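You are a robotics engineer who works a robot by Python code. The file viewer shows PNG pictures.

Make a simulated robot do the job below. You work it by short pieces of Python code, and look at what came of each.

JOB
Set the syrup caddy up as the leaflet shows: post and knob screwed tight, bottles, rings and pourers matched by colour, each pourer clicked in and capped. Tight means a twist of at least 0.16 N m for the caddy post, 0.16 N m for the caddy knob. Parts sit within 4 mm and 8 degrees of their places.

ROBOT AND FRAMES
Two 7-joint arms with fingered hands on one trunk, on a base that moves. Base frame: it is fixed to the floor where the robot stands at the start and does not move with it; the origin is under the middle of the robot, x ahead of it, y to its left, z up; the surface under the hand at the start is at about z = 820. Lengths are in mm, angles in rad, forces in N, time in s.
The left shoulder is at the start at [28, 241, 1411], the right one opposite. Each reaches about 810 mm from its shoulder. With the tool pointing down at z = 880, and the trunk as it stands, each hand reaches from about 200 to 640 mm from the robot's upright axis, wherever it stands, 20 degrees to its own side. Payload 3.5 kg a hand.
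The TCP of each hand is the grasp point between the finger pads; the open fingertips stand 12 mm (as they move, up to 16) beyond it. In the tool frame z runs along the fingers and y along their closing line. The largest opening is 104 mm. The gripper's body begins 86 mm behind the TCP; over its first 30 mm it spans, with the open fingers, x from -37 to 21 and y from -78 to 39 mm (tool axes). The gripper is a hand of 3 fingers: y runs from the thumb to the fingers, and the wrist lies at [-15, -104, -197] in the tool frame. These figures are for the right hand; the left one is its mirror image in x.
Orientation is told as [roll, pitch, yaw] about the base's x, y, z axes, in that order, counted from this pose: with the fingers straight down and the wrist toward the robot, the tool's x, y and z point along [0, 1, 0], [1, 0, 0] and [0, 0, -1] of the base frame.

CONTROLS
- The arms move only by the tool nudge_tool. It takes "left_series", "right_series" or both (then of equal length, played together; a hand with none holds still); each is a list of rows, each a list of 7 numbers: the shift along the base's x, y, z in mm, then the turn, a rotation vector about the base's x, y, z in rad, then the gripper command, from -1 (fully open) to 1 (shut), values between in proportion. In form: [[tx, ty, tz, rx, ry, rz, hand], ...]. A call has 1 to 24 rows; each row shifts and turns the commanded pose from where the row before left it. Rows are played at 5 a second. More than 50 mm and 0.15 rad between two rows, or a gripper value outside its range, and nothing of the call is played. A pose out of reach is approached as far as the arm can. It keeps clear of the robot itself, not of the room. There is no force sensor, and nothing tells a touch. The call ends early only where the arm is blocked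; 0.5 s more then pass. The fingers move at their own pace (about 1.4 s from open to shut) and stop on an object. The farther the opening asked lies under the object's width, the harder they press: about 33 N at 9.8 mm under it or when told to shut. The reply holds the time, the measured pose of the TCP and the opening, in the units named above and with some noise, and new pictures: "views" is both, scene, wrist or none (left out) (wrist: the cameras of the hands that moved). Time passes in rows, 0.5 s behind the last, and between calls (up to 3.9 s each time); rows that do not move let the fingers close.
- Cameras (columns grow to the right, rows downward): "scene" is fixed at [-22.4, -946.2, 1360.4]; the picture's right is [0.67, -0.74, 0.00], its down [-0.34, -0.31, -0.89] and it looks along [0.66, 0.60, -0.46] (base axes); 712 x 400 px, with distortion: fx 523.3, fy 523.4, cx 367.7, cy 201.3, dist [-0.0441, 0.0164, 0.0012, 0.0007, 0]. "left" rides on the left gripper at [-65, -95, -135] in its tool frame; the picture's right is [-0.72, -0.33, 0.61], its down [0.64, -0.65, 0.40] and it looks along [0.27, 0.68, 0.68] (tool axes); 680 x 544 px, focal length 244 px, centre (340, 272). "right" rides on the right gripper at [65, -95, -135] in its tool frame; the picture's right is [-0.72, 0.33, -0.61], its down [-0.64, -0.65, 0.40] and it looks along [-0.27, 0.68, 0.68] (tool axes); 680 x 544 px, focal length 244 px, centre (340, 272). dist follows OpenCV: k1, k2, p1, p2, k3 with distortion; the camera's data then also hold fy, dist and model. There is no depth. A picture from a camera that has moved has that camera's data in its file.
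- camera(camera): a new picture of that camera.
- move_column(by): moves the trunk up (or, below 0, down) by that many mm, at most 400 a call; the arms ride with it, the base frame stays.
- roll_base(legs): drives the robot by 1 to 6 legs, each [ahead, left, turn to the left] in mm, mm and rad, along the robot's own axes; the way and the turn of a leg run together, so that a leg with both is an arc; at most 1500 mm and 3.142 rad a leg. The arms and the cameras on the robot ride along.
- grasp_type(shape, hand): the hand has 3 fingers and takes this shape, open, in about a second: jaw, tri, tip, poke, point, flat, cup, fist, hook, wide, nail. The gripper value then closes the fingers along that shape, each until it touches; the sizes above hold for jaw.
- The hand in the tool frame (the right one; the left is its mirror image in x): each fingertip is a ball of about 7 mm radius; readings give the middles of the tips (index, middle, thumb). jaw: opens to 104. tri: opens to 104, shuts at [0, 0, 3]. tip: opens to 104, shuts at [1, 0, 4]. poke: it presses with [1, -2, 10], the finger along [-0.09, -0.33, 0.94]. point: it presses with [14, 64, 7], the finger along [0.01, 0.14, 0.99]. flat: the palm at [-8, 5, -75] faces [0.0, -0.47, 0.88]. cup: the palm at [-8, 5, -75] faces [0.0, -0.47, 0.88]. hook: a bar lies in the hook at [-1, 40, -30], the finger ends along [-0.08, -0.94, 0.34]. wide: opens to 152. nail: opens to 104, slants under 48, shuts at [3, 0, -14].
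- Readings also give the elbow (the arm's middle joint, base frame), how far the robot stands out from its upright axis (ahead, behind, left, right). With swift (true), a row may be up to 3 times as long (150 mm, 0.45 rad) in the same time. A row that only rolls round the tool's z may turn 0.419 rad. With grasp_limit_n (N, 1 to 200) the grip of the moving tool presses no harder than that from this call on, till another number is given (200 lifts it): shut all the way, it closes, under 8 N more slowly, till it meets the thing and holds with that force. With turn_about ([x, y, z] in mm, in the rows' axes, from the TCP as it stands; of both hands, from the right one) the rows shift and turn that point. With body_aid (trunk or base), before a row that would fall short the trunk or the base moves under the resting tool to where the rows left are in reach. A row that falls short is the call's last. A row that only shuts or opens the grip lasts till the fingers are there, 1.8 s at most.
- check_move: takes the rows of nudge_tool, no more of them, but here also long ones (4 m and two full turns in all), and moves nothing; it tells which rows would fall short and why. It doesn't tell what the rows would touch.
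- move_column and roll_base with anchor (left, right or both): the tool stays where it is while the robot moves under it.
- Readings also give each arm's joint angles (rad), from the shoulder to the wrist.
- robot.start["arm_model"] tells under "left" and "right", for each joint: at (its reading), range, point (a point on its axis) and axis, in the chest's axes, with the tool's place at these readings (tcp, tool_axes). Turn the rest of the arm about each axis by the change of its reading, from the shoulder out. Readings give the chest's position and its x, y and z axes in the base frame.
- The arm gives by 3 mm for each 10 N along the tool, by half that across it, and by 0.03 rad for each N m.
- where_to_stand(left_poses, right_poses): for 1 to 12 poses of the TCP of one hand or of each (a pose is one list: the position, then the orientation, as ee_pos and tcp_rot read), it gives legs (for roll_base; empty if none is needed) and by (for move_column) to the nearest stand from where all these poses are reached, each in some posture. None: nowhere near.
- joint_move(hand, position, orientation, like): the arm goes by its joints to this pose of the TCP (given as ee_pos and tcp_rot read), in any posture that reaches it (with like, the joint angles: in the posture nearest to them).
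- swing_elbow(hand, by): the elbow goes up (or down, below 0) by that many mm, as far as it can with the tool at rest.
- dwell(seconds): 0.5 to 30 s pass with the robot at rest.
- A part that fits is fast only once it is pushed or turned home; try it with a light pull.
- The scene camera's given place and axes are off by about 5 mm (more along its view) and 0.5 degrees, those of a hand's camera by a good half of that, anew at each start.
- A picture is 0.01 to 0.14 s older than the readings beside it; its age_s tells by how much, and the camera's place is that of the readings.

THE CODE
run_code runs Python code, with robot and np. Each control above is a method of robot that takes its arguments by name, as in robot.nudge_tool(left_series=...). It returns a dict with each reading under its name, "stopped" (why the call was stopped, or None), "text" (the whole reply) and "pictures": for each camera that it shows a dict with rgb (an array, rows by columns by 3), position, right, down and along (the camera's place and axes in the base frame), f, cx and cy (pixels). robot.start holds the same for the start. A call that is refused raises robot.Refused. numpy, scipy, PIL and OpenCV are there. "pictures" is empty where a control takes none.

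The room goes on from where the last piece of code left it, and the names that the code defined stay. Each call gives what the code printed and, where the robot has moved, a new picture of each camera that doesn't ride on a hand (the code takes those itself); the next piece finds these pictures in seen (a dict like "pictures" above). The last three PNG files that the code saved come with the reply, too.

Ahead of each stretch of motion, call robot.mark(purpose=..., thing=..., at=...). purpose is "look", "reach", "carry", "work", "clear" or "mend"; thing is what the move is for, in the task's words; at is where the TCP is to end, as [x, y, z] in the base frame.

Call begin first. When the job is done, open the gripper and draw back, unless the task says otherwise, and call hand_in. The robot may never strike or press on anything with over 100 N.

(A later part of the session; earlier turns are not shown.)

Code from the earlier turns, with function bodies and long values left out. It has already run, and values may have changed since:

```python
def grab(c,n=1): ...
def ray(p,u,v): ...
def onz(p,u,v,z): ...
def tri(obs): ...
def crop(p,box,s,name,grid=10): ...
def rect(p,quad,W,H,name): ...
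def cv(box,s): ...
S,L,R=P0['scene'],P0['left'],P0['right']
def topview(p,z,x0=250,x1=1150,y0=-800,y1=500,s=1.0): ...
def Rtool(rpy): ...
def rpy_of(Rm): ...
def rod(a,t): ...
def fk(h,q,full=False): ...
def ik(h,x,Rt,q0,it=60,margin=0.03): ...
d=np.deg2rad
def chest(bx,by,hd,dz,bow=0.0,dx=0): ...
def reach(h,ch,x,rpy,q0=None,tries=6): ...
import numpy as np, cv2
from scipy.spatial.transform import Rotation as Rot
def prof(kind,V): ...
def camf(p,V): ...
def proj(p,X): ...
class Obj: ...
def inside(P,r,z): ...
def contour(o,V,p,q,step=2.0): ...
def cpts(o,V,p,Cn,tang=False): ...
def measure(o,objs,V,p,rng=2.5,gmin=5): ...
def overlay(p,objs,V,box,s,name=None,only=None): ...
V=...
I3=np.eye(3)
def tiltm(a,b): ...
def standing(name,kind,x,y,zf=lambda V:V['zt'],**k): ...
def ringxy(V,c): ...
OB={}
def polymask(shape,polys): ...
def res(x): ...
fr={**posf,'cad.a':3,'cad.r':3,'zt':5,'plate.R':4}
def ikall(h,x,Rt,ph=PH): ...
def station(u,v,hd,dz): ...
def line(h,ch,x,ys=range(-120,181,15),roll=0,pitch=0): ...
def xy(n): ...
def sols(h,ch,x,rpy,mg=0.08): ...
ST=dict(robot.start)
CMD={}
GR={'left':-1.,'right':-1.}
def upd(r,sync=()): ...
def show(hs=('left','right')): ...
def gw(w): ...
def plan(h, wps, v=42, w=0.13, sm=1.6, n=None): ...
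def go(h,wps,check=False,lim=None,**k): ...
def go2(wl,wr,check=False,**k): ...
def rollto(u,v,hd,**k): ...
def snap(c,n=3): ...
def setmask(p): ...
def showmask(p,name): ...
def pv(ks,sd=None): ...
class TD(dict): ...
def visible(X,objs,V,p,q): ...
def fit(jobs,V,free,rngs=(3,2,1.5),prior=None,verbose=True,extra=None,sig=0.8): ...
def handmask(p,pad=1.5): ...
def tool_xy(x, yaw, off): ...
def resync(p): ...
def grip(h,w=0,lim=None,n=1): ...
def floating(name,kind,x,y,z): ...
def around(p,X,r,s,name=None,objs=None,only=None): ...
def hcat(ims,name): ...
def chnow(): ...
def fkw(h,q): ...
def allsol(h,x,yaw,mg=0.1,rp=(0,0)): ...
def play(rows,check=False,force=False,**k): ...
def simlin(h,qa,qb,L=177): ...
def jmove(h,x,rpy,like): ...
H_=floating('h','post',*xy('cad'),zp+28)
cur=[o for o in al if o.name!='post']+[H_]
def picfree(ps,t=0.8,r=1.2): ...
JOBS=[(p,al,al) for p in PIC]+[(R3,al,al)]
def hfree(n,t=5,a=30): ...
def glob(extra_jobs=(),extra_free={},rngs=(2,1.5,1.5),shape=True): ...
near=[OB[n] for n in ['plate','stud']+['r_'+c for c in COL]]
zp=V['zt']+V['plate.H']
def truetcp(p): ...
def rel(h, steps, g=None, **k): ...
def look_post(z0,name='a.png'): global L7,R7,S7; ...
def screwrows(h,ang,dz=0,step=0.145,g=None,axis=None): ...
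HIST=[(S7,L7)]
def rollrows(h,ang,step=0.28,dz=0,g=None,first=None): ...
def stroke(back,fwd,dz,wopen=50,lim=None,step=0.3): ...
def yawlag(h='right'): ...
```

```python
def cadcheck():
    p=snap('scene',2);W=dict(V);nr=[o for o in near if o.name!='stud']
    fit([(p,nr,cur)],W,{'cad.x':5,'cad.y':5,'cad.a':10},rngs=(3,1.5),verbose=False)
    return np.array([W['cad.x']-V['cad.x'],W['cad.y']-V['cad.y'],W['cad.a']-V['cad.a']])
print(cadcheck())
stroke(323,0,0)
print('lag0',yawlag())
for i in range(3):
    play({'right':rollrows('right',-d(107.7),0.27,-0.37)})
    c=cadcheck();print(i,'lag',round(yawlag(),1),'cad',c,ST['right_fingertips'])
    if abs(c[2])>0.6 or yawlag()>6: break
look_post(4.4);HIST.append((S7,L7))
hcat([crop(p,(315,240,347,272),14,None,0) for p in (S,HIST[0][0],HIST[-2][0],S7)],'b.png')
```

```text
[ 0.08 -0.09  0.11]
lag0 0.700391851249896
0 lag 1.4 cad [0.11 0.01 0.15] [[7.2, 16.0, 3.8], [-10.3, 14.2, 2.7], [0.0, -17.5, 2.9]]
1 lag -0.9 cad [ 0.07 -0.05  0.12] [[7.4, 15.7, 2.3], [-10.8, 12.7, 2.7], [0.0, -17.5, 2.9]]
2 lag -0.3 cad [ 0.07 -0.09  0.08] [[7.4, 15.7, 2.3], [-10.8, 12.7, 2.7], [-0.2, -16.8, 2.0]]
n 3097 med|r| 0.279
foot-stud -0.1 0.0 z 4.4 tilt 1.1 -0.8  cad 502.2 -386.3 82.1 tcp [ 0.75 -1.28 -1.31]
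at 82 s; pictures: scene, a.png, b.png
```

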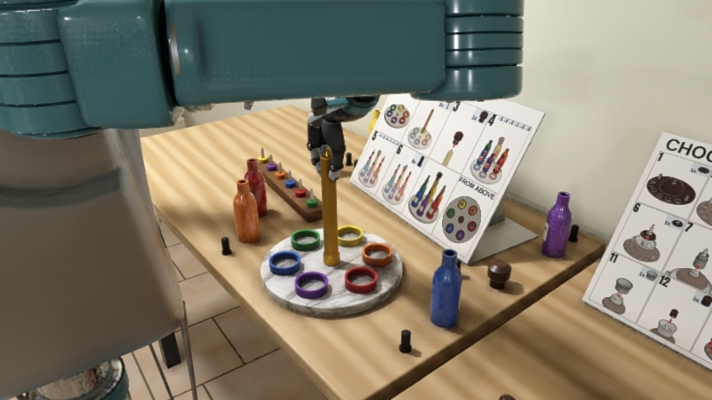

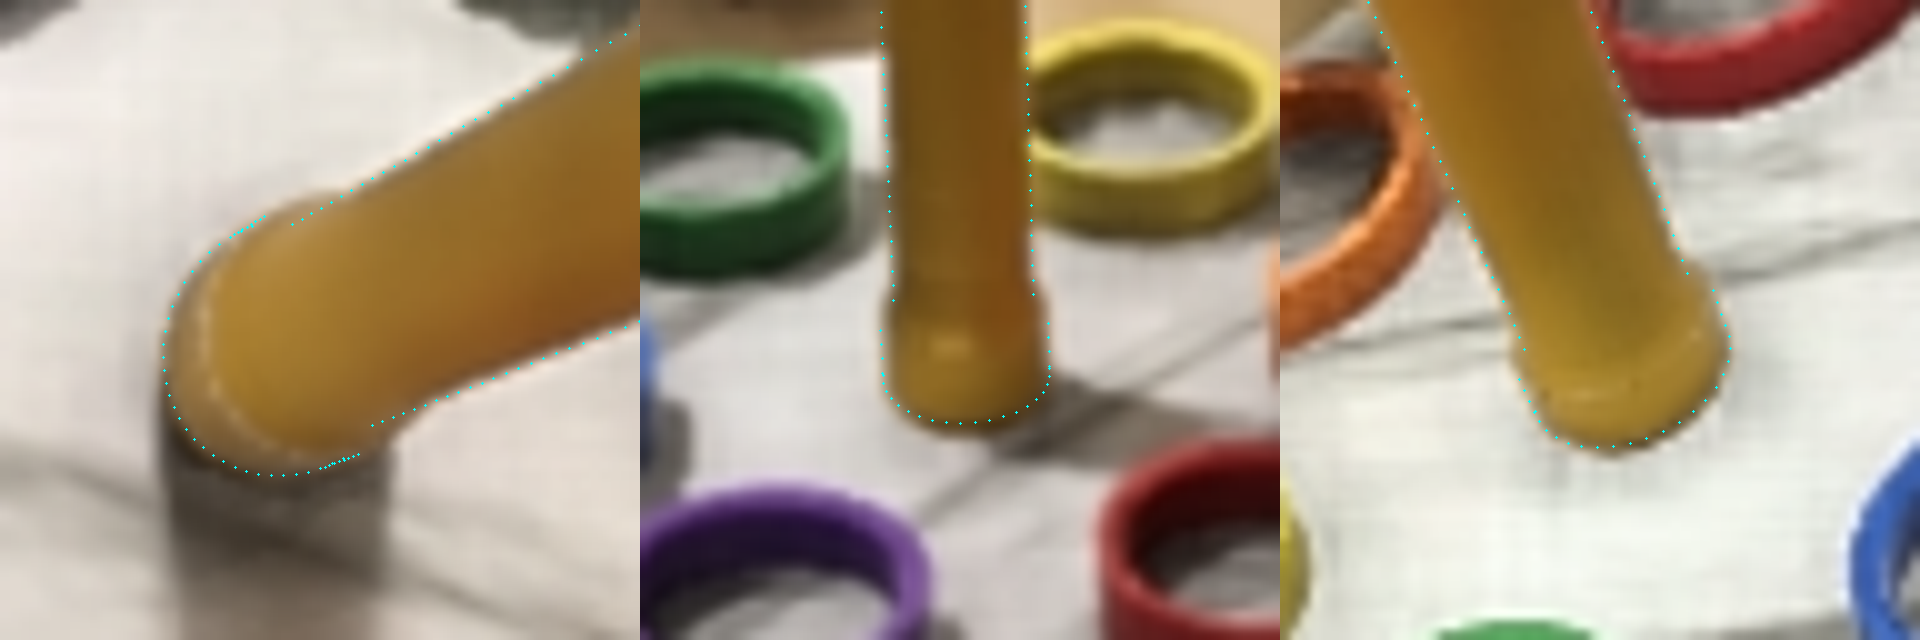

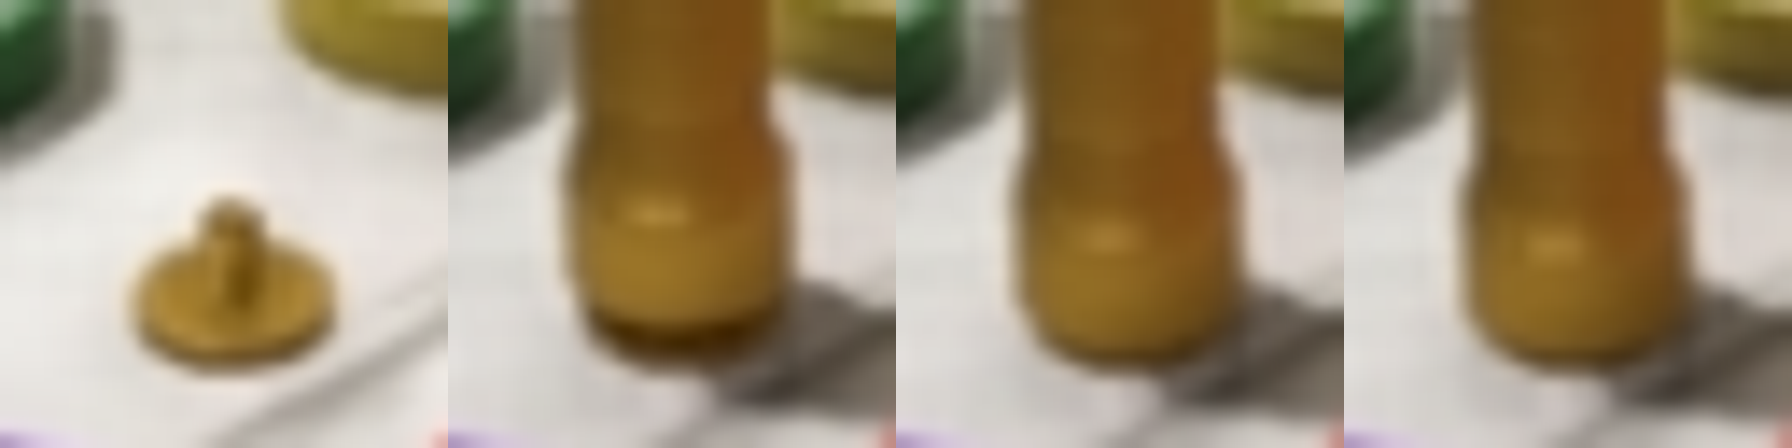

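```python
stroke(323,0,0)
print('lag0',yawlag());turned=0
for i in range(4):
    play({'right':rollrows('right',-d(80.75),0.25,-0.3)});turned+=80.75
    c=cadcheck();print(i,'lag',round(yawlag(),1),'cad',c,ST['right_fingertips'])
    if abs(c[2])>0.6 or yawlag()>6: break
look_post(3.3);HIST.append((S7,L7));show(['right'])
hcat([crop(p,(315,240,347,272),14,None,0) for p in (S,HIST[0][0],HIST[-2][0],S7)],'b.png')
```

```text
lag0 0.4457208273188014
0 lag 0.8 cad [ 0.05 -0.11  0.02] [[6.0, 15.4, 3.9], [-12.0, 14.7, 3.3], [-1.4, -16.9, 3.2]]
1 lag 4.2 cad [ 0.06 -0.15  0.03] [[7.7, 15.5, 3.2], [-10.8, 8.8, 1.4], [-5.2, -13.8, 3.0]]
2 lag 2.3 cad [ 0.93 -0.01  0.68] [[4.7, 2.3, 0.7], [-10.9, 5.0, 1.4], [-3.9, -2.2, -1.6]]
n 2022 med|r| 0.604
foot-stud 0.0 -0.5 z 3.8 tilt -0.9 -3.5  cad 503.1 -386.8 82.1 tcp [0.96 4.6  0.76]
right [ 502.8 -383.7 1019.9] [  0.23  -0.17 155.79] w 5.9 q [ 1.49  0.09 -1.57  1.03 -1.09  1.71  1.24] elb [ 392. -590. 1245.] err [0.72 2.95 0.3 ]
at 95 s; pictures: scene, a.png, b.png
```

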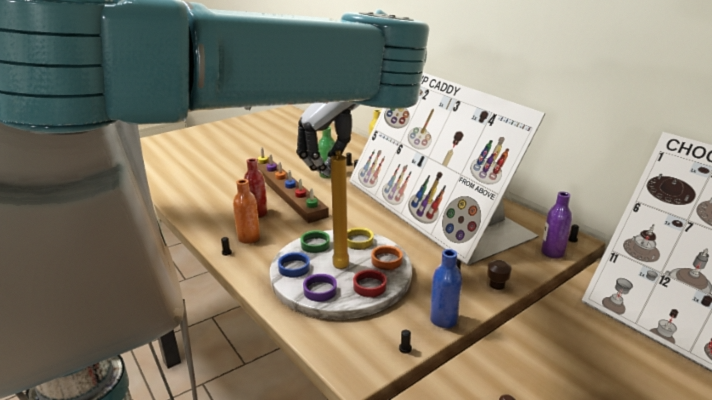

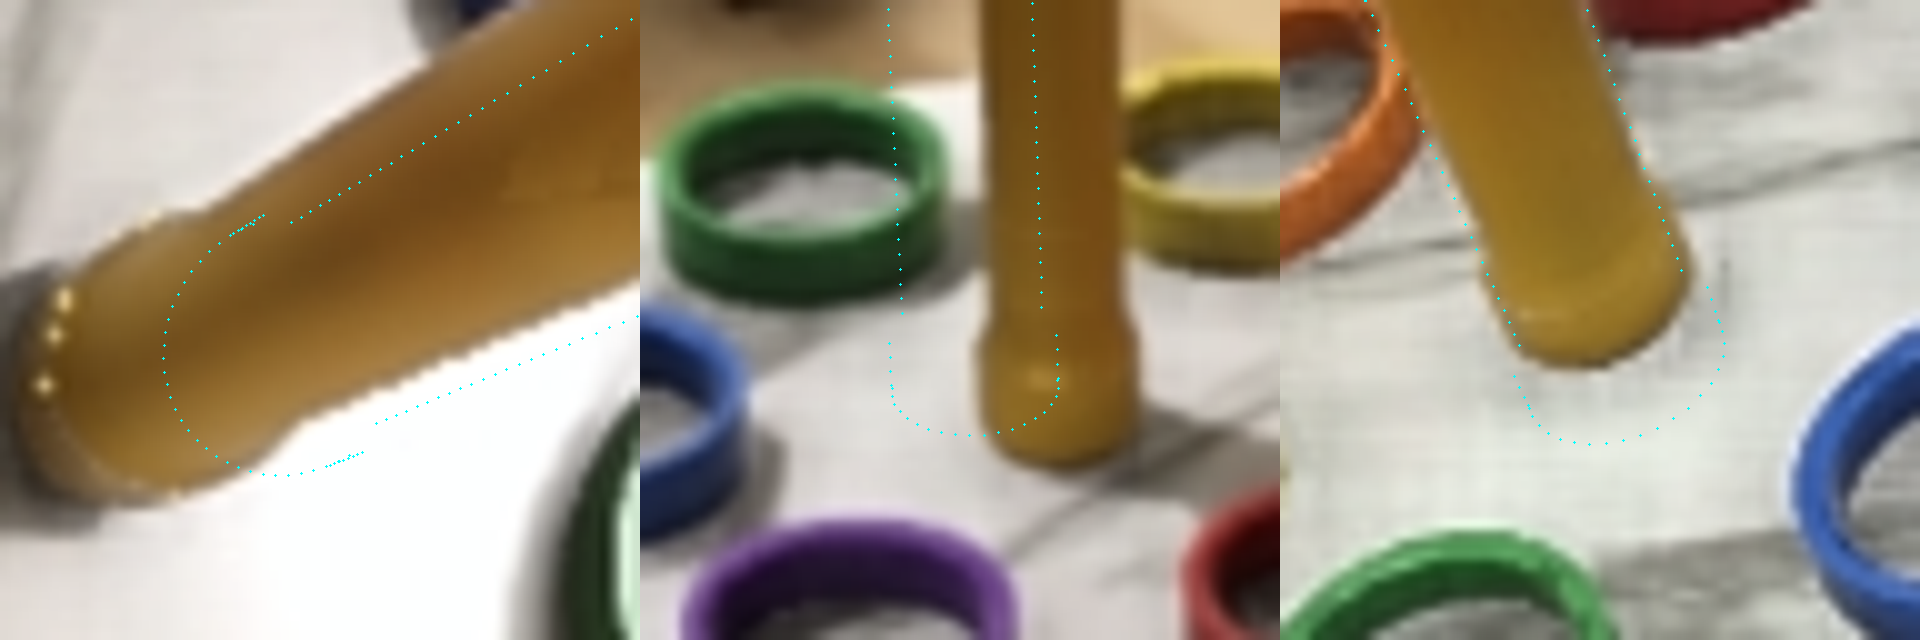

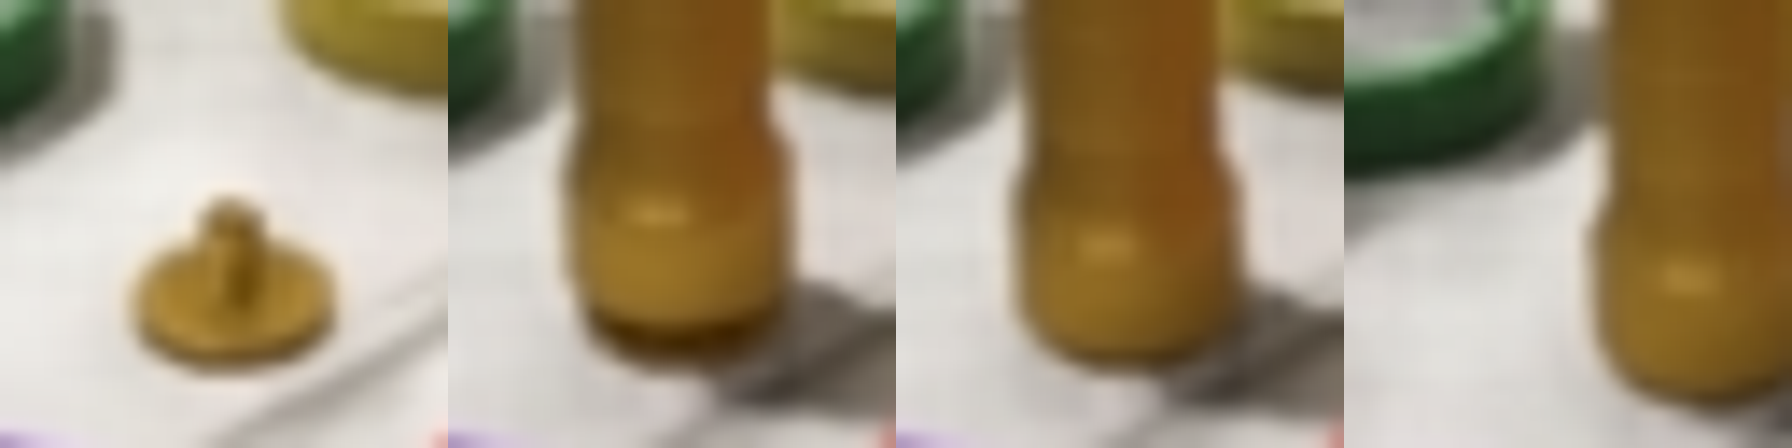

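```python
print(onz(camf(S7,V),*proj(camf(S7,V),xy('cad')+[zp])[0]+[9,3.2],zp))
CAD0=(502.2,-386.35,82.1)
# freeze the old caddy for the old pictures
def frozen(o):
    O_,A_=o.pose(V,None);return O_,A_
V['cad0.x'],V['cad0.y'],V['cad0.a']=CAD0
def oldcad(o):
    if o.name in('plate','stud') or o.name.startswith('r_'):
        return Obj(o.name,o.kind,lambda V_,p,o=o:o.pose(type('M',(),{'__getitem__':lambda s,k:V_[k.replace('cad.','cad0.') if k in('cad.x','cad.y','cad.a') else k]})(),p))
    return o
JOBS=[(p,[oldcad(o) for o in a_],[oldcad(o) for o in b_]) for p,a_,b_ in JOBS]
fr.update({'cad0.x':10.,'cad0.y':10.,'cad0.a':3.})
X=onz(camf(S7,V),*proj(camf(S7,V),xy('cad')+[zp])[0]+[9,3.2],zp)
V['cad.x'],V['cad.y']=X[:2]
look_post(3.8);look_post(3.8)
print(ST['right_fingertips'],truetcp(R7)[1].T@(np.array([V['cad.x'],V['cad.y'],1020])-truetcp(R7)[0]))
hcat([around(R7,truetcp(R7)[0],70,5,only=[H_]),around(S7,xy('cad')+[930],85,4)],'b.png')
```

```text
[ 506.79 -405.61  842.1 ]
n 2971 med|r| 0.384
foot-stud 0.1 0.1 z 4.3 tilt -3.6 0.8  cad 508.2 -403.5 80.8 tcp [ 1.04  5.15 -0.16]
n 3087 med|r| 0.277
foot-stud -0.1 0.1 z 4.1 tilt -0.3 -0.4  cad 508.4 -403.4 80.3 tcp [1.34 3.81 0.12]
[[4.7, 2.3, 0.7], [-10.9, 5.0, 1.4], [-3.9, -2.2, -1.6]] [ 16.67 -12.95  -0.21]
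at 95 s; pictures: a.png, b.png
```

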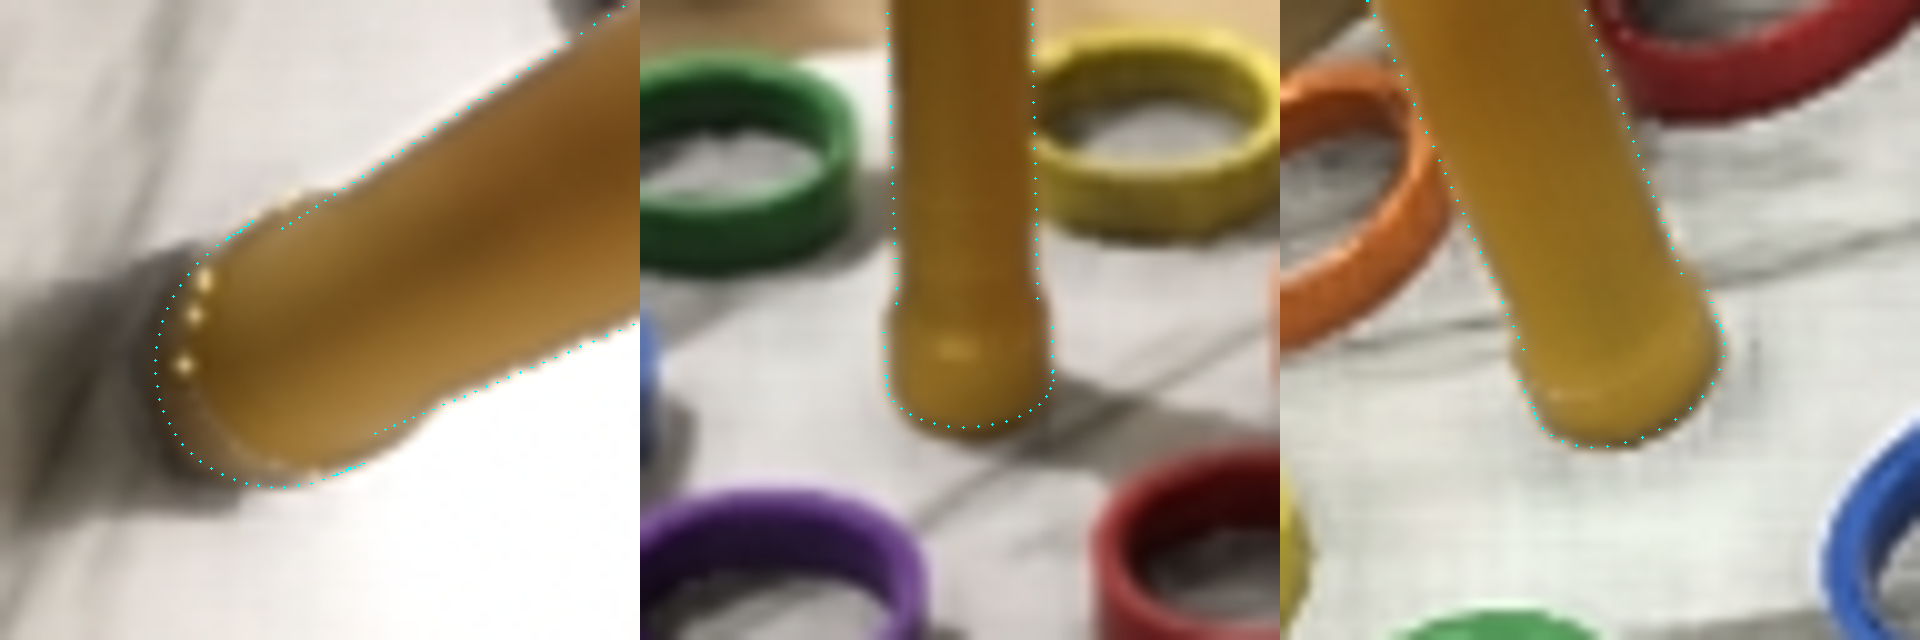

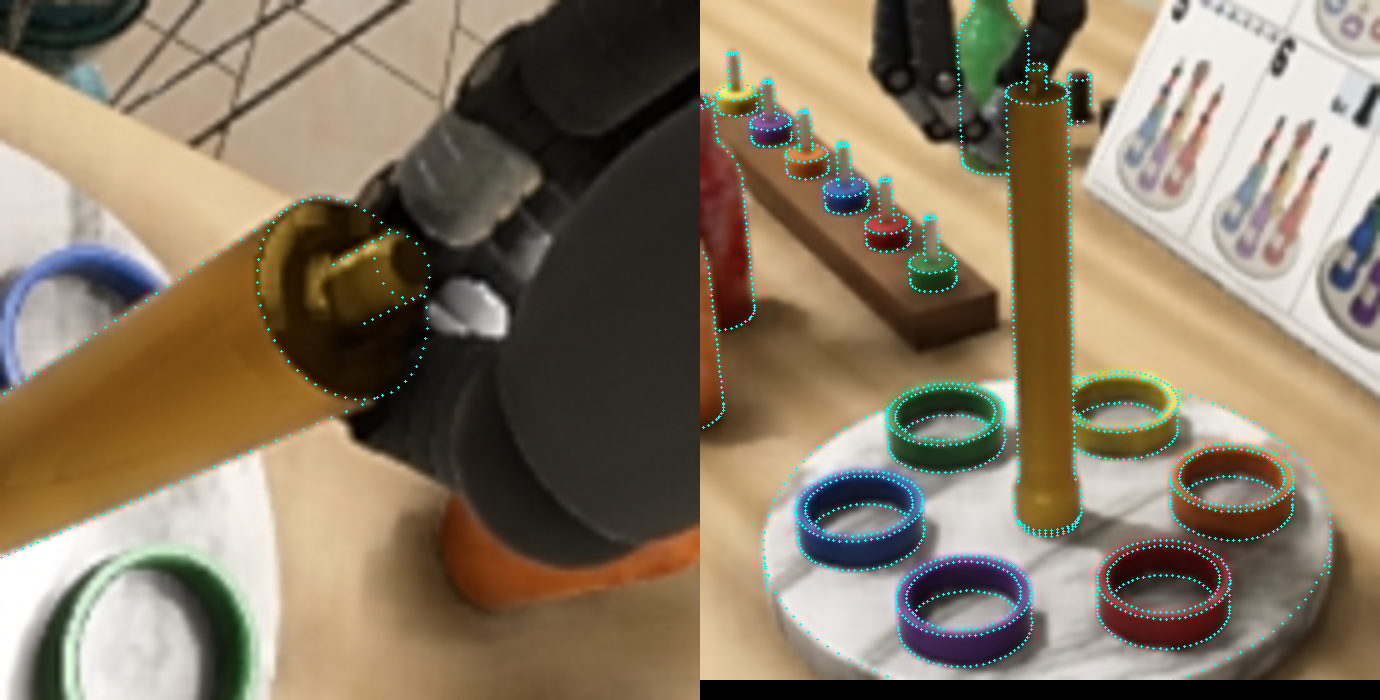

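```python
robot.mark(purpose='mend',thing='caddy post',at=[507,-405,1018])
Rt=CMD['right'][1];ex,ey=Rt[:,0],Rt[:,1]
rel('right',[tuple(-ex*5),tuple(-ex*4)])
grip('right',72)
yw=np.rad2deg(rpy_of(CMD['right'][1])[2]);print(yw)
g3=tool_xy(xy('cad'),yw,[-2.5,0.3])
# first along the closing line, then in between the fingers
p0=CMD['right'][0];dv=np.r_[g3,1018]-p0
go('right',[(p0+ey*(dv@ey)+ex*3,None,72,10),([*g3,1018],None,60,12)],sm=1.2)
look_post(4.1);print(truetcp(R7)[1].T@(np.array([V['cad.x'],V['cad.y'],1018])-truetcp(R7)[0]))
around(R7,truetcp(R7)[0],70,5,'b.png',only=[H_])
```

```text
155.65426809626052
n 3087 med|r| 0.263
foot-stud -0.1 0.1 z 4.1 tilt -1.1 1.1  cad 508.3 -403.3 80.3 tcp [ 0.38  1.17 -1.6 ]
[-1.29  0.22 -1.6 ]
at 98 s; pictures: scene, a.png, b.png
```

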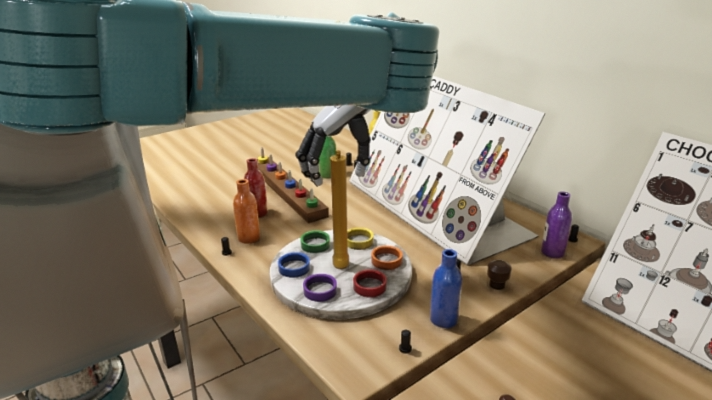

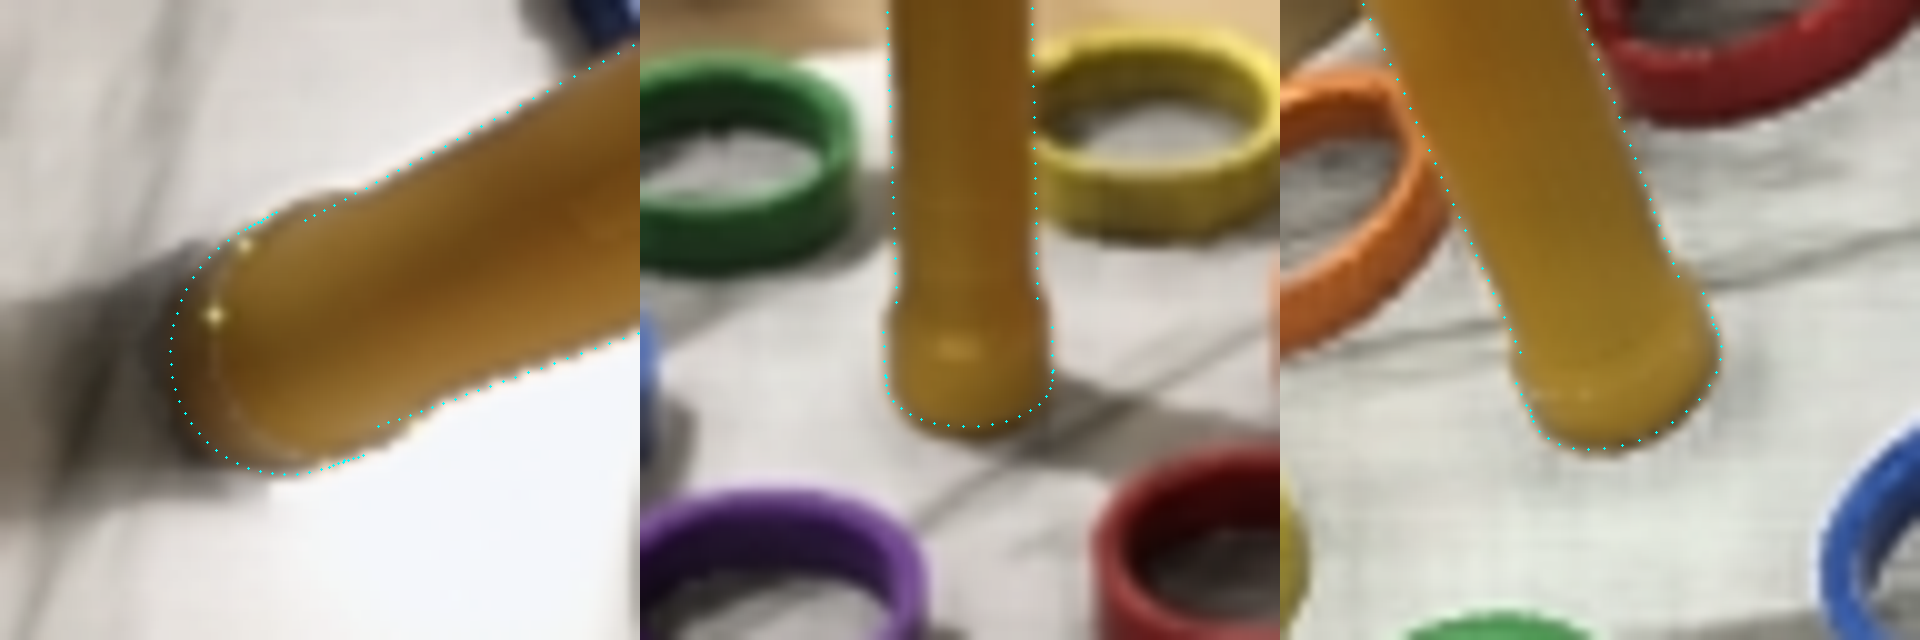

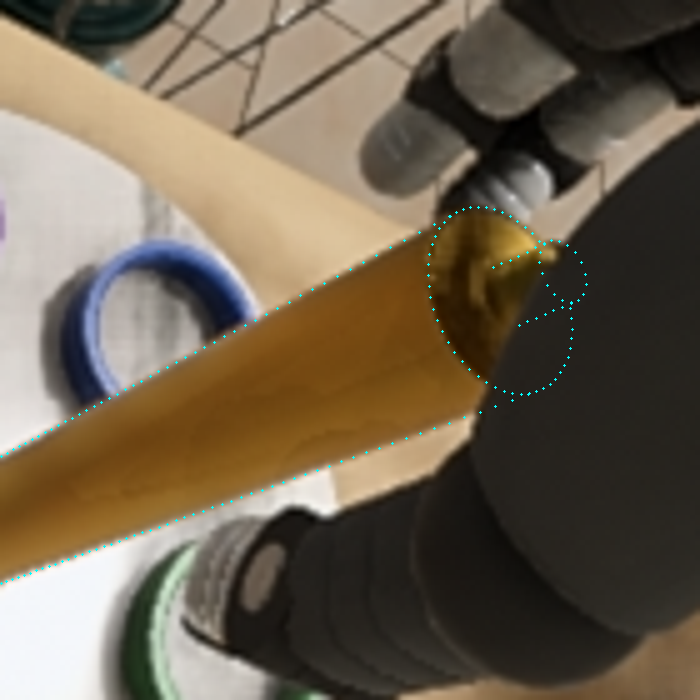

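```python
robot.mark(purpose='work',thing='caddy post',at=[507,-405,1018])
def visyaw(c='right',objs=None):
    p=setmask(snap(c,4));pf=picfree([p],2.0,5.0)
    fit([(p,objs or [o for o in cur if o.name not in('stud','h')],cur)],V,pf,rngs=(3,2,1.5,1.2),prior={k:0. for k in pf},verbose=False)
    x,Rt=truetcp(p);return p,x-CMD[c][0],Rot.from_matrix(Rt@CMD[c][1].T).as_rotvec()*1000
print('open',visyaw()[1:],yawlag())
rel('right',[tuple(ex*1.0)],g=gw(40));grip('right',0,200)
print('shut',visyaw()[1:],yawlag(),ST['right_fingertips'],ST['right_grip_width'])
AXIS=CMD['right'][0][:2]-2.3*ex[:2]
play({'right':screwrows('right',d(-24),0)})
p,a,b=visyaw();print('twisted',a,b,yawlag(),ST['right_fingertips'],ST['right_grip_width']);print(cadcheck())
around(p,truetcp(p)[0],70,5,'b.png',only=[H_])
```

```text
open (array([ 0.25,  0.86, -1.6 ]), array([ 1.88, -3.35,  1.89])) 0.32052651091817463
shut (array([ 0.99,  0.5 , -1.55]), array([ 1.85, -3.29,  1.28])) 1.3215263880679915 [[6.2, 13.4, 4.2], [-11.0, 15.4, 2.9], [0.8, -15.9, 2.1]] 18.5
twisted [-1.57 -2.15 -1.87] [-3.57  6.63  6.86] 6.204495237264756 [[4.2, 12.6, 2.6], [-11.8, 16.5, 4.0], [-7.3, -15.7, 1.9]] 14.8
[-0.03 -0.07  0.02]
at 103 s; pictures: scene, b.png
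```

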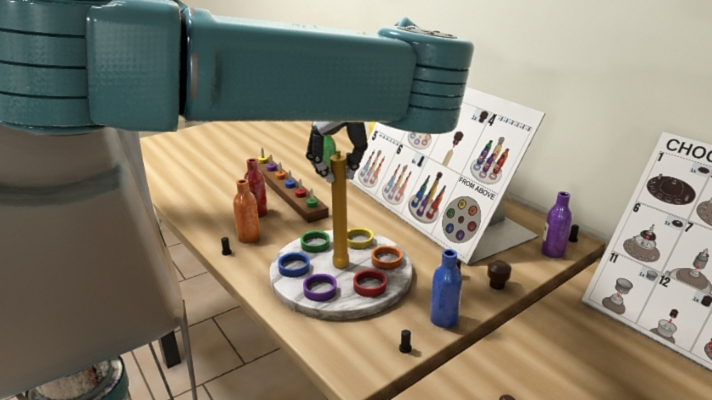

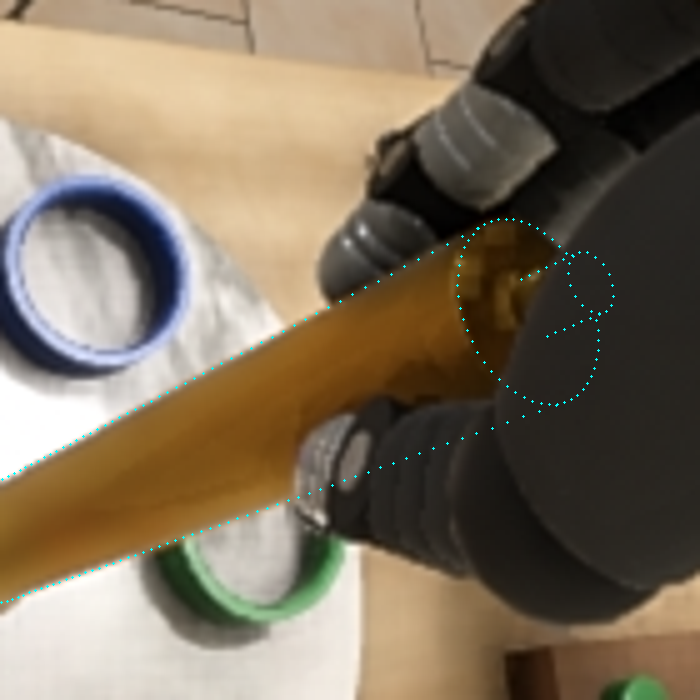

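```python
play({'right':screwrows('right',d(-10),0)})
p,a,b=visyaw();print('twisted',a,b,yawlag(),ST['right_fingertips'],ST['right_grip_width']);print(cadcheck())
print(truetcp(p)[1].T@(np.array([V['cad.x'],V['cad.y'],1018])-truetcp(p)[0]))
around(p,truetcp(p)[0],70,5,'b.png',only=[H_])
```

```text
twisted [-4.83  3.64 -0.75] [3.25 5.12 3.6 ] 6.7384585903747105 [[3.5, 2.5, -0.1], [-11.0, 9.9, 3.3], [13.1, 10.0, -7.3]] 7.9
[ 5.71 -0.06 -0.38]
[-5.28 -4.68 -0.79]
at 104 s; pictures: scene, b.png
```

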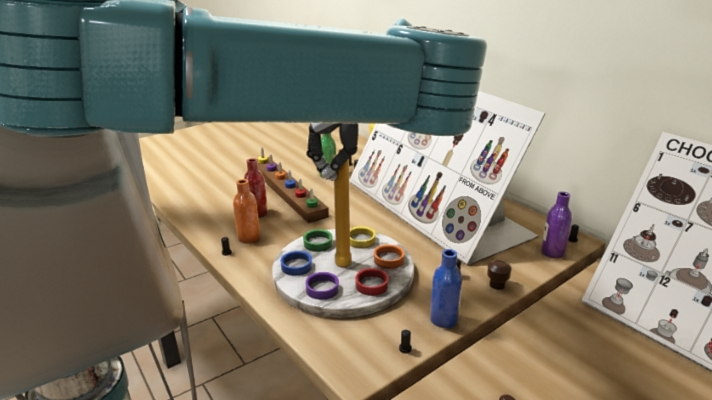

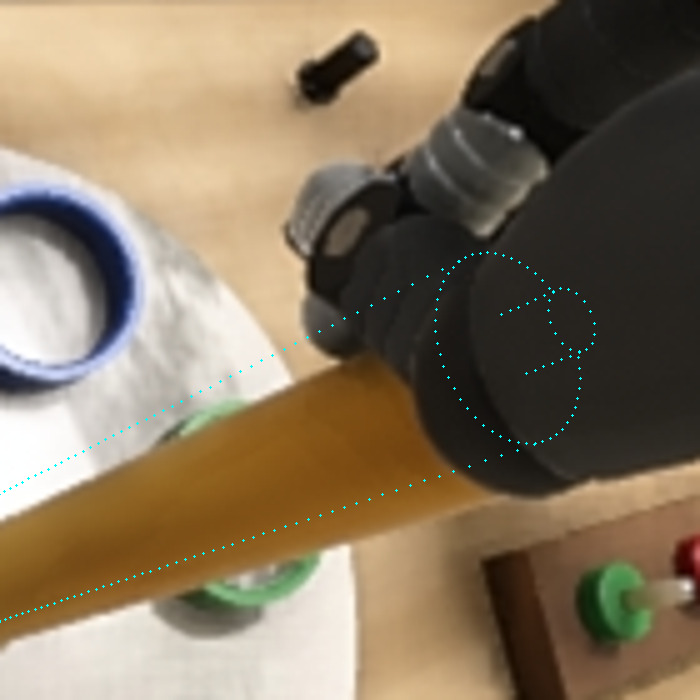

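```python
robot.mark(purpose='clear',thing='caddy post',at=[510,-405,1075])
grip('right',75);print(ST['right_fingertips'])
c=cadcheck();print(c);V['cad.x']+=c[0];V['cad.y']+=c[1];c=cadcheck();print(c);V['cad.x']+=c[0];V['cad.y']+=c[1]
look_post(4.1);print(truetcp(R7)[1].T@(np.array([V['cad.x'],V['cad.y'],1018])-truetcp(R7)[0]))
hcat([around(R7,truetcp(R7)[0],70,5,only=[H_]),around(S7,xy('cad')+[930],85,4)],'b.png');show(['right'])
```

```text
[[5.9, 44.4, 3.7], [-11.0, 43.9, 4.0], [0.5, -45.9, 3.4]]
[ 5.73 -0.03 -0.36]
[ 0.2   0.07 -0.4 ]
n 3006 med|r| 0.271
foot-stud 0.0 0.0 z 3.6 tilt -3.1 0.6  cad 514.2 -403.3 79.9 tcp [ 0.08 -0.56 -0.97]
[-8.34 -1.6  -0.97]
right [ 506.2 -407.  1018. ] [  0.     0.17 121.64] w 75.7 q [ 1.48  0.37 -1.57  1.35 -1.07  1.33  1.75] elb [ 366. -678. 1245.] err [-0.01 -1.22  0.  ]
at 105 s; pictures: scene, a.png, b.png
```

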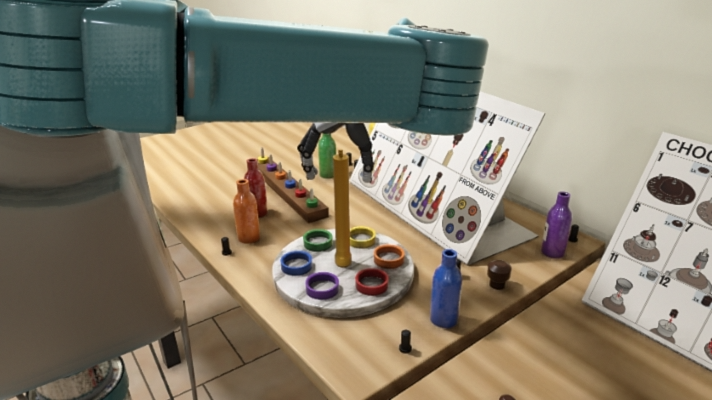

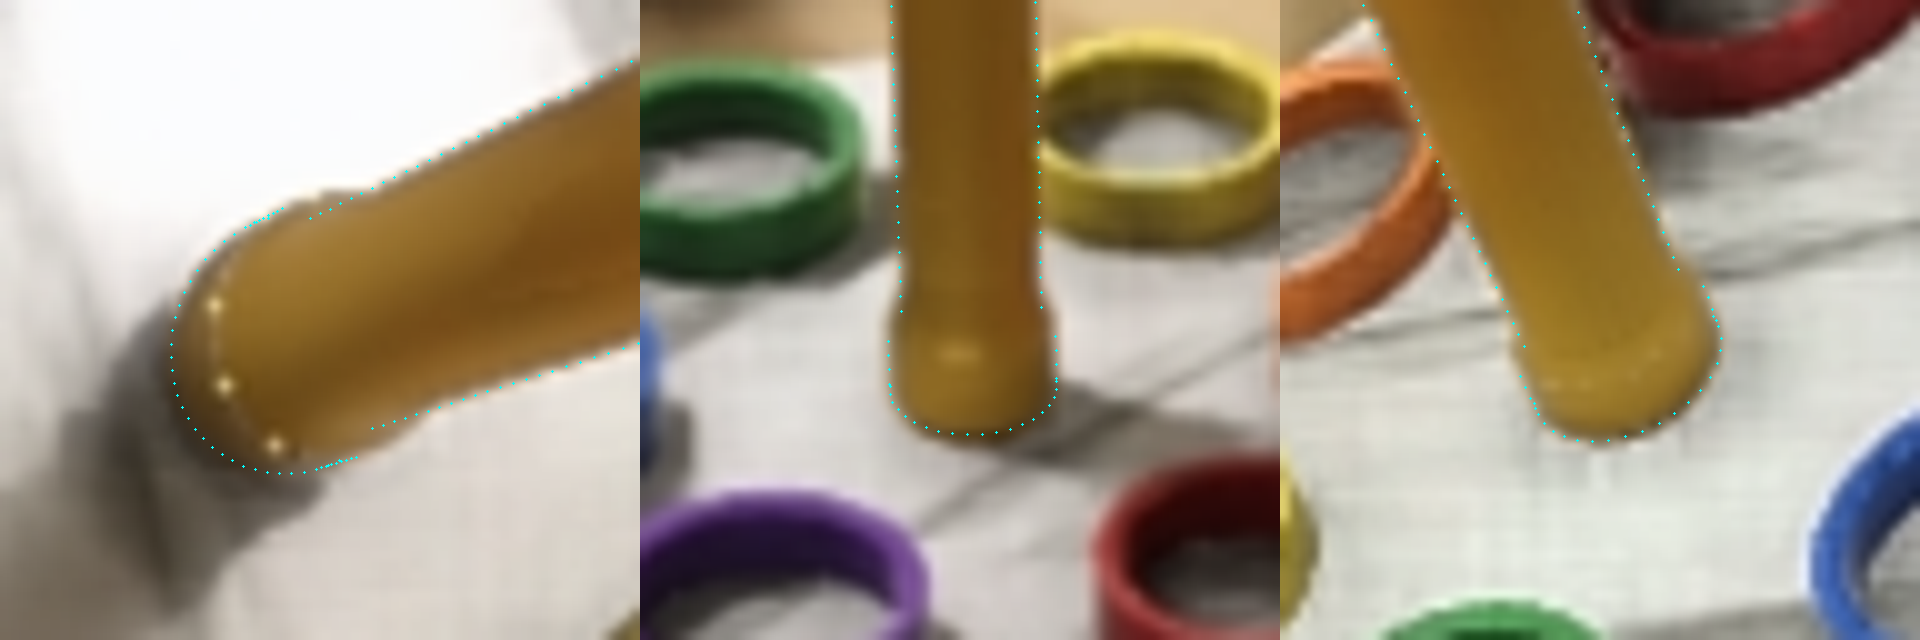

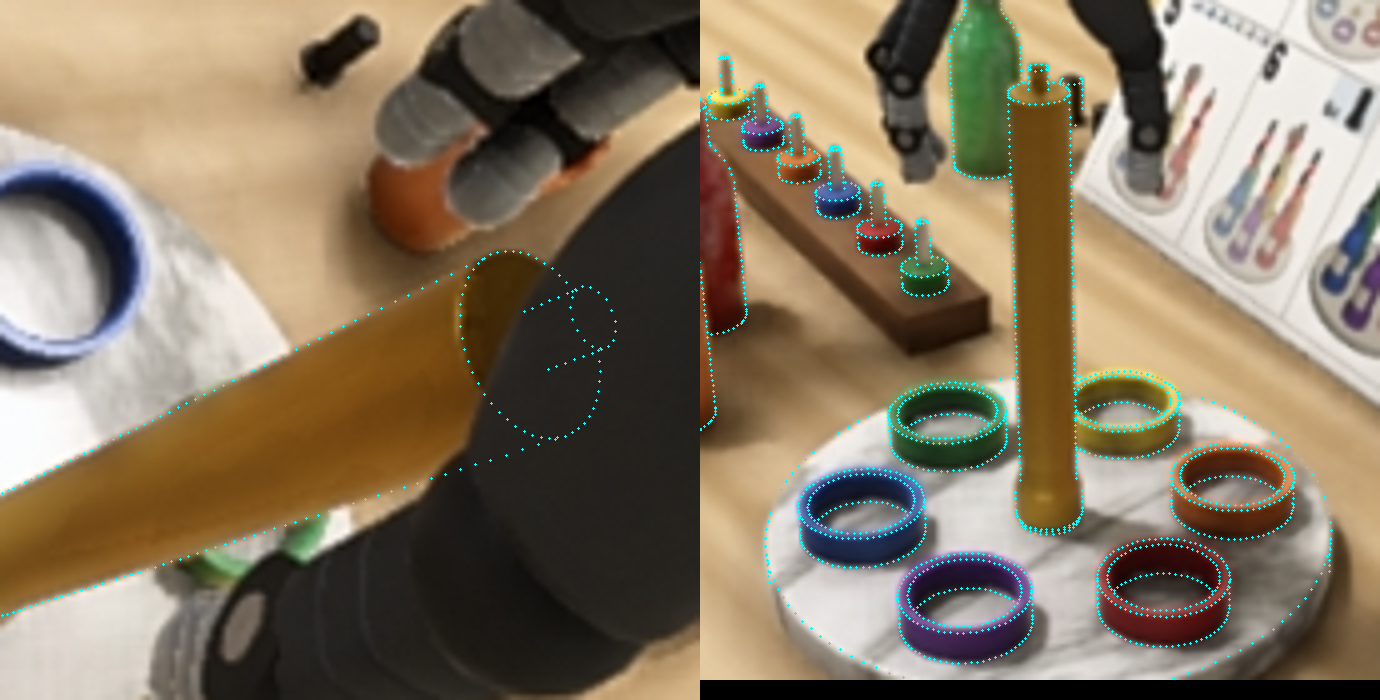

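```python
V['post.seat']=4.0
OB['post']=Obj('post','post',lambda V,p:(np.array([V['cad.x'],V['cad.y'],V['zt']+V['plate.H']+V['post.seat']]),I3))
cur=[o for n,o in OB.items() if n!='stud']
def nearest(h,x,yaw,q,branch=None,mg=0.1,rp=(0,0),phi=(0.3,2.5)):
    A=allsol(h,x,yaw,mg,rp);A=A[(A[:,1]<1.57)&(A[:,8]>phi[0])&(A[:,8]<phi[1])]
    if branch is not None: A=A[A[:,12]==branch]
    return A[np.argsort(((A[:,:7]-q)**2).sum(1))]
qn=np.array(ST['right_joint angles'])
xa=[515,-425,1095];qa=nearest('right',xa,110,qn,1)[0,:7]
print(xy('knob'),len(allsol('right',xy('knob')+[849],-5)),allsol('right',xy('knob')+[849],-5)[:,3].max())
for xb,yb in [([655,-615,1000],-5),([640,-600,1030],0)]:
  A=nearest('right',xb,yb,qa,0)
  for ph in (1.2,1.7,2.1):
    a=A[np.abs(A[:,8]-ph).argmin()];o=simlin('right',qa,a[:7],0);print(xb,a[:9]);print(o[::4,[0,1,2,6,7,8,9]].round())
```

```text
[667.2642345405295, -625.518314100316] 71 1.0325876598225685
[655, -615, 1000] [ 1.14  0.65 -1.08  1.47  0.76 -1.17  0.7   0.84  1.19]
[[ 515. -425. 1095.    0.  356. -704. 1282.]
 [ 571. -341. 1165.   36.  349. -713. 1259.]
 [ 667. -358. 1229.   57.  340. -721. 1236.]
 [ 747. -454. 1212.   56.  328. -729. 1215.]
 [ 750. -558. 1111.   34.  315. -737. 1195.]
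 [ 655. -615. 1000.    0.  299. -744. 1177.]]
[655, -615, 1000] [ 1.53  0.7  -1.71  1.47  0.98 -0.91  0.95  0.86  1.68]
[[ 515. -425. 1095.    0.  356. -704. 1282.]
 [ 556. -355. 1145.   29.  349. -715. 1277.]
 [ 637. -357. 1190.   46.  341. -727. 1272.]
 [ 717. -430. 1175.   46.  332. -738. 1267.]
 [ 732. -533. 1095.   29.  323. -748. 1262.]
 [ 655. -615. 1000.    0.  314. -758. 1258.]]
[655, -615, 1000] [ 1.84  0.6  -2.22  1.47  1.15 -0.66  1.15  0.35  2.09]
[[ 515. -425. 1095.    0.  356. -704. 1282.]
 [ 536. -359. 1129.   23.  352. -710. 1291.]
 [ 602. -347. 1156.   37.  348. -717. 1300.]
 [ 679. -400. 1139.   38.  343. -724. 1309.]
 [ 709. -504. 1076.   24.  337. -731. 1317.]
 [ 655. -615. 1000.    0.  330. -738. 1325.]]
[640, -600, 1030] [ 1.17  0.68 -1.07  1.58  0.82 -1.23  0.65  0.78  1.19]
[[ 515. -425. 1095.    0.  356. -704. 1282.]
 [ 568. -338. 1172.   37.  348. -715. 1261.]
 [ 659. -355. 1244.   59.  338. -725. 1240.]
 [ 736. -449. 1231.   57.  326. -735. 1221.]
 [ 736. -547. 1135.   34.  311. -744. 1203.]
 [ 640. -600. 1030.    0.  296. -754. 1187.]]
[640, -600, 1030] [ 1.6   0.75 -1.71  1.58  1.04 -0.94  0.89  0.85  1.68]
[[ 515. -425. 1095.    0.  356. -704. 1282.]
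 [ 551. -353. 1153.   29.  348. -718. 1281.]
 [ 629. -354. 1205.   47.  338. -731. 1279.]
 [ 705. -424. 1197.   48.  328. -744. 1278.]
 [ 719. -522. 1122.   30.  317. -756. 1277.]
 [ 640. -600. 1030.    0.  306. -768. 1275.]]
[640, -600, 1030] [ 1.94  0.63 -2.24  1.58  1.2  -0.66  1.08  0.33  2.09]
[[ 515. -425. 1095.    0.  356. -704. 1282.]
 [ 532. -358. 1137.   23.  351. -712. 1296.]
 [ 592. -343. 1172.   38.  345. -720. 1310.]
 [ 666. -392. 1163.   38.  338. -729. 1323.]
 [ 695. -492. 1104.   25.  329. -737. 1336.]
 [ 640. -600. 1030.    0.  319. -746. 1348.]]
at 105 s; pictures: none, as the robot has not moved
```

```python
p0=CMD['right'][0];gk=tool_xy(xy('knob'),-5,[-1.5,0.5])
for name,wp in dict(
 cw=[([p0[0],p0[1],1075],118,70),([600,-560,1060],70,70),([*gk,1000],30,66),([*gk,915],-5,62)],
 cw2=[([p0[0],p0[1],1075],118,70),([600,-560,1040],85,70),([*gk,960],45,66),([*gk,915],-5,62)],
 cw3=[([p0[0],p0[1],1075],118,70),([560,-500,1070],60,70),([*gk,1000],5,66),([*gk,915],-5,62)]).items():
    rows=plan('right',wp);print(name,len(rows),play({'right':rows},check=True))
for x,yaw in [([600,-560,1060],70),([*gk,1000],30),([*gk,960],45),([*gk,915],-5),([600,-560,1040],50),([600,-560,1040],30)]:
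    A=allsol('right',x,yaw,0.05);A=A[(A[:,1]<1.57)&(A[:,8]>0)];k=np.abs(A[:,5]).argmin();print(x,yaw,A[k,:9])
```

```text
cw 20 right hand would fall short: row 17, 18, 19, 20 (row 17: joint 3, 7 at its end (1 is at the shoulder); short by 15.0 mm and 0.122 rad; another posture of the arm reaches the last pose; with body_aid the robot looks for a place from which the rows are in reach)
right fingertips at the last pose, as now bent (base frame): [[711.0, -622.0, 910.0], [709.0, -639.0, 910.0], [621.0, -620.0, 911.0]]
cw2 20 right hand would fall short: row 17, 18, 19 (row 17: joint 3, 7 at its end (1 is at the shoulder); short by 5.0 mm and 0.105 rad; another posture of the arm reaches the last pose; with body_aid the robot looks for a place from which the rows are in reach)
right fingertips at the last pose, as now bent (base frame): [[711.0, -622.0, 910.0], [710.0, -639.0, 910.0], [621.0, -620.0, 911.0]]
cw3 21 right hand would fall short: row 15, 16, 17, 18, 19, 20 (row 15: joint 3, 7 at its end (1 is at the shoulder); short by 9.0 mm and 0.052 rad; another posture of the arm reaches the last pose; with body_aid the robot looks for a place from which the rows are in reach)
right fingertips at the last pose, as now bent (base frame): [[711.0, -622.0, 910.0], [709.0, -639.0, 910.0], [621.0, -620.0, 911.0]]
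[600, -560, 1060] 70 [ 2.04  0.52 -2.45  1.29 -0.26  0.79  1.79  0.12  2.3 ]
[np.float64(666.8968708056051), np.float64(-623.9804441818046), 1000] 30 [ 1.9   0.5  -2.5   1.16  2.68 -0.41 -0.7   0.07  2.37]
[np.float64(666.8968708056051), np.float64(-623.9804441818046), 960] 45 [ 1.74  0.42 -2.51  0.88 -0.06  0.63  1.85  0.05  2.44]
[np.float64(666.8968708056051), np.float64(-623.9804441818046), 915] -5 [ 1.74  0.42 -2.47  1.24  1.1  -0.39  1.34  0.1   2.37]
[600, -560, 1040] 50 [ 2.08  0.57 -2.48  1.5   2.65 -0.45 -0.87  0.08  2.3 ]
[600, -560, 1040] 30 [ 2.13  0.58 -2.5   1.67  1.83 -0.3   0.23  0.07  2.3 ]
at 105 s; pictures: scene
```

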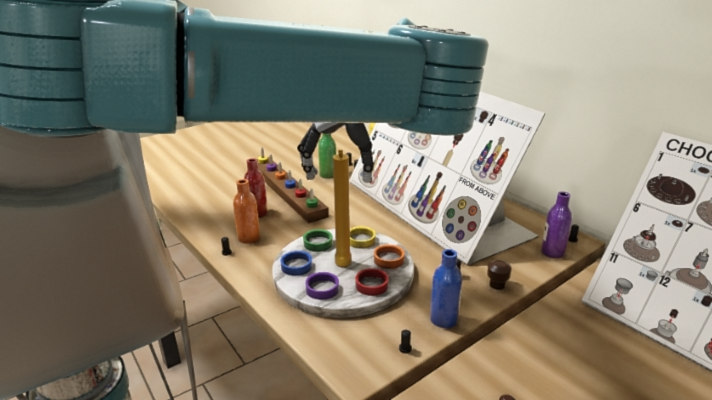

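```python
def plan(h,wps,v=42,w=0.13,sm=1.6,n=None):
    # wps: (pos, yaw or rpy in degrees (absolute, may be unwrapped), opening mm[, speed]); yaw is taken near the running yaw unless given as ('+',delta)
    p,Rm=CMD[h];g=GR[h];ts=[0];Ps=[np.r_[p,rpy_of(Rm),g]]
    for wp in wps:
        P=Ps[-1].copy()
        if wp[0] is not None: P[:3]=wp[0]
        if len(wp)>1 and wp[1] is not None:
            e=np.deg2rad(np.array(wp[1] if np.ndim(wp[1]) else [0,0,wp[1]],float));e[2]=P[5]+(e[2]-P[5]+np.pi)%(2*np.pi)-np.pi;P[3:6]=e
        if len(wp)>2 and wp[2] is not None: P[6]=gw(wp[2])
        D=P-Ps[-1];vv=wp[3] if len(wp)>3 else v
        ts.append(ts[-1]+max(np.linalg.norm(D[:3])/vv,np.linalg.norm(D[3:6])/w,1e-3));Ps.append(P)
    Ps=np.array(Ps);Tt=ts[-1]+sm;N=n or int(np.ceil(Tt-1e-6))
    out=[]
    for t in np.arange(1,N+1)*Tt/N:
        tt=t-np.linspace(0,sm,25)
        out.append([np.interp(tt,ts,Ps[:,k]).mean() for k in range(7)])
    rows=[]
    for P in np.array(out):
        Rn=Rtool(P[3:6]);rows.append([*(P[:3]-p),*Rot.from_matrix(Rn@Rm.T).as_rotvec(),float(np.clip(P[6],-1,1))]);p,Rm=P[:3],Rn
    return [[float(a) for a in r] for r in rows]
robot.mark(purpose='reach',thing='caddy knob',at=[float(gk[0]),float(gk[1]),849])
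wp=[([512,-404,1060],200,70),([514,-410,1088],265,70),([560,-490,1085],310,66),([650,-610,1010],345,64),([*gk,975],355,62),([*gk,905],355,62,28)]
rows=plan('right',wp,w=0.3);print(len(rows))
try: print(play({'right':rows},check=True))
except Exception as e: print(e)
```

```text
21
every row is in reach
right fingertips at the last pose, as now bent (base frame): [[711.0, -622.0, 900.0], [710.0, -639.0, 900.0], [621.0, -620.0, 901.0]]
at 105 s; pictures: scene
```

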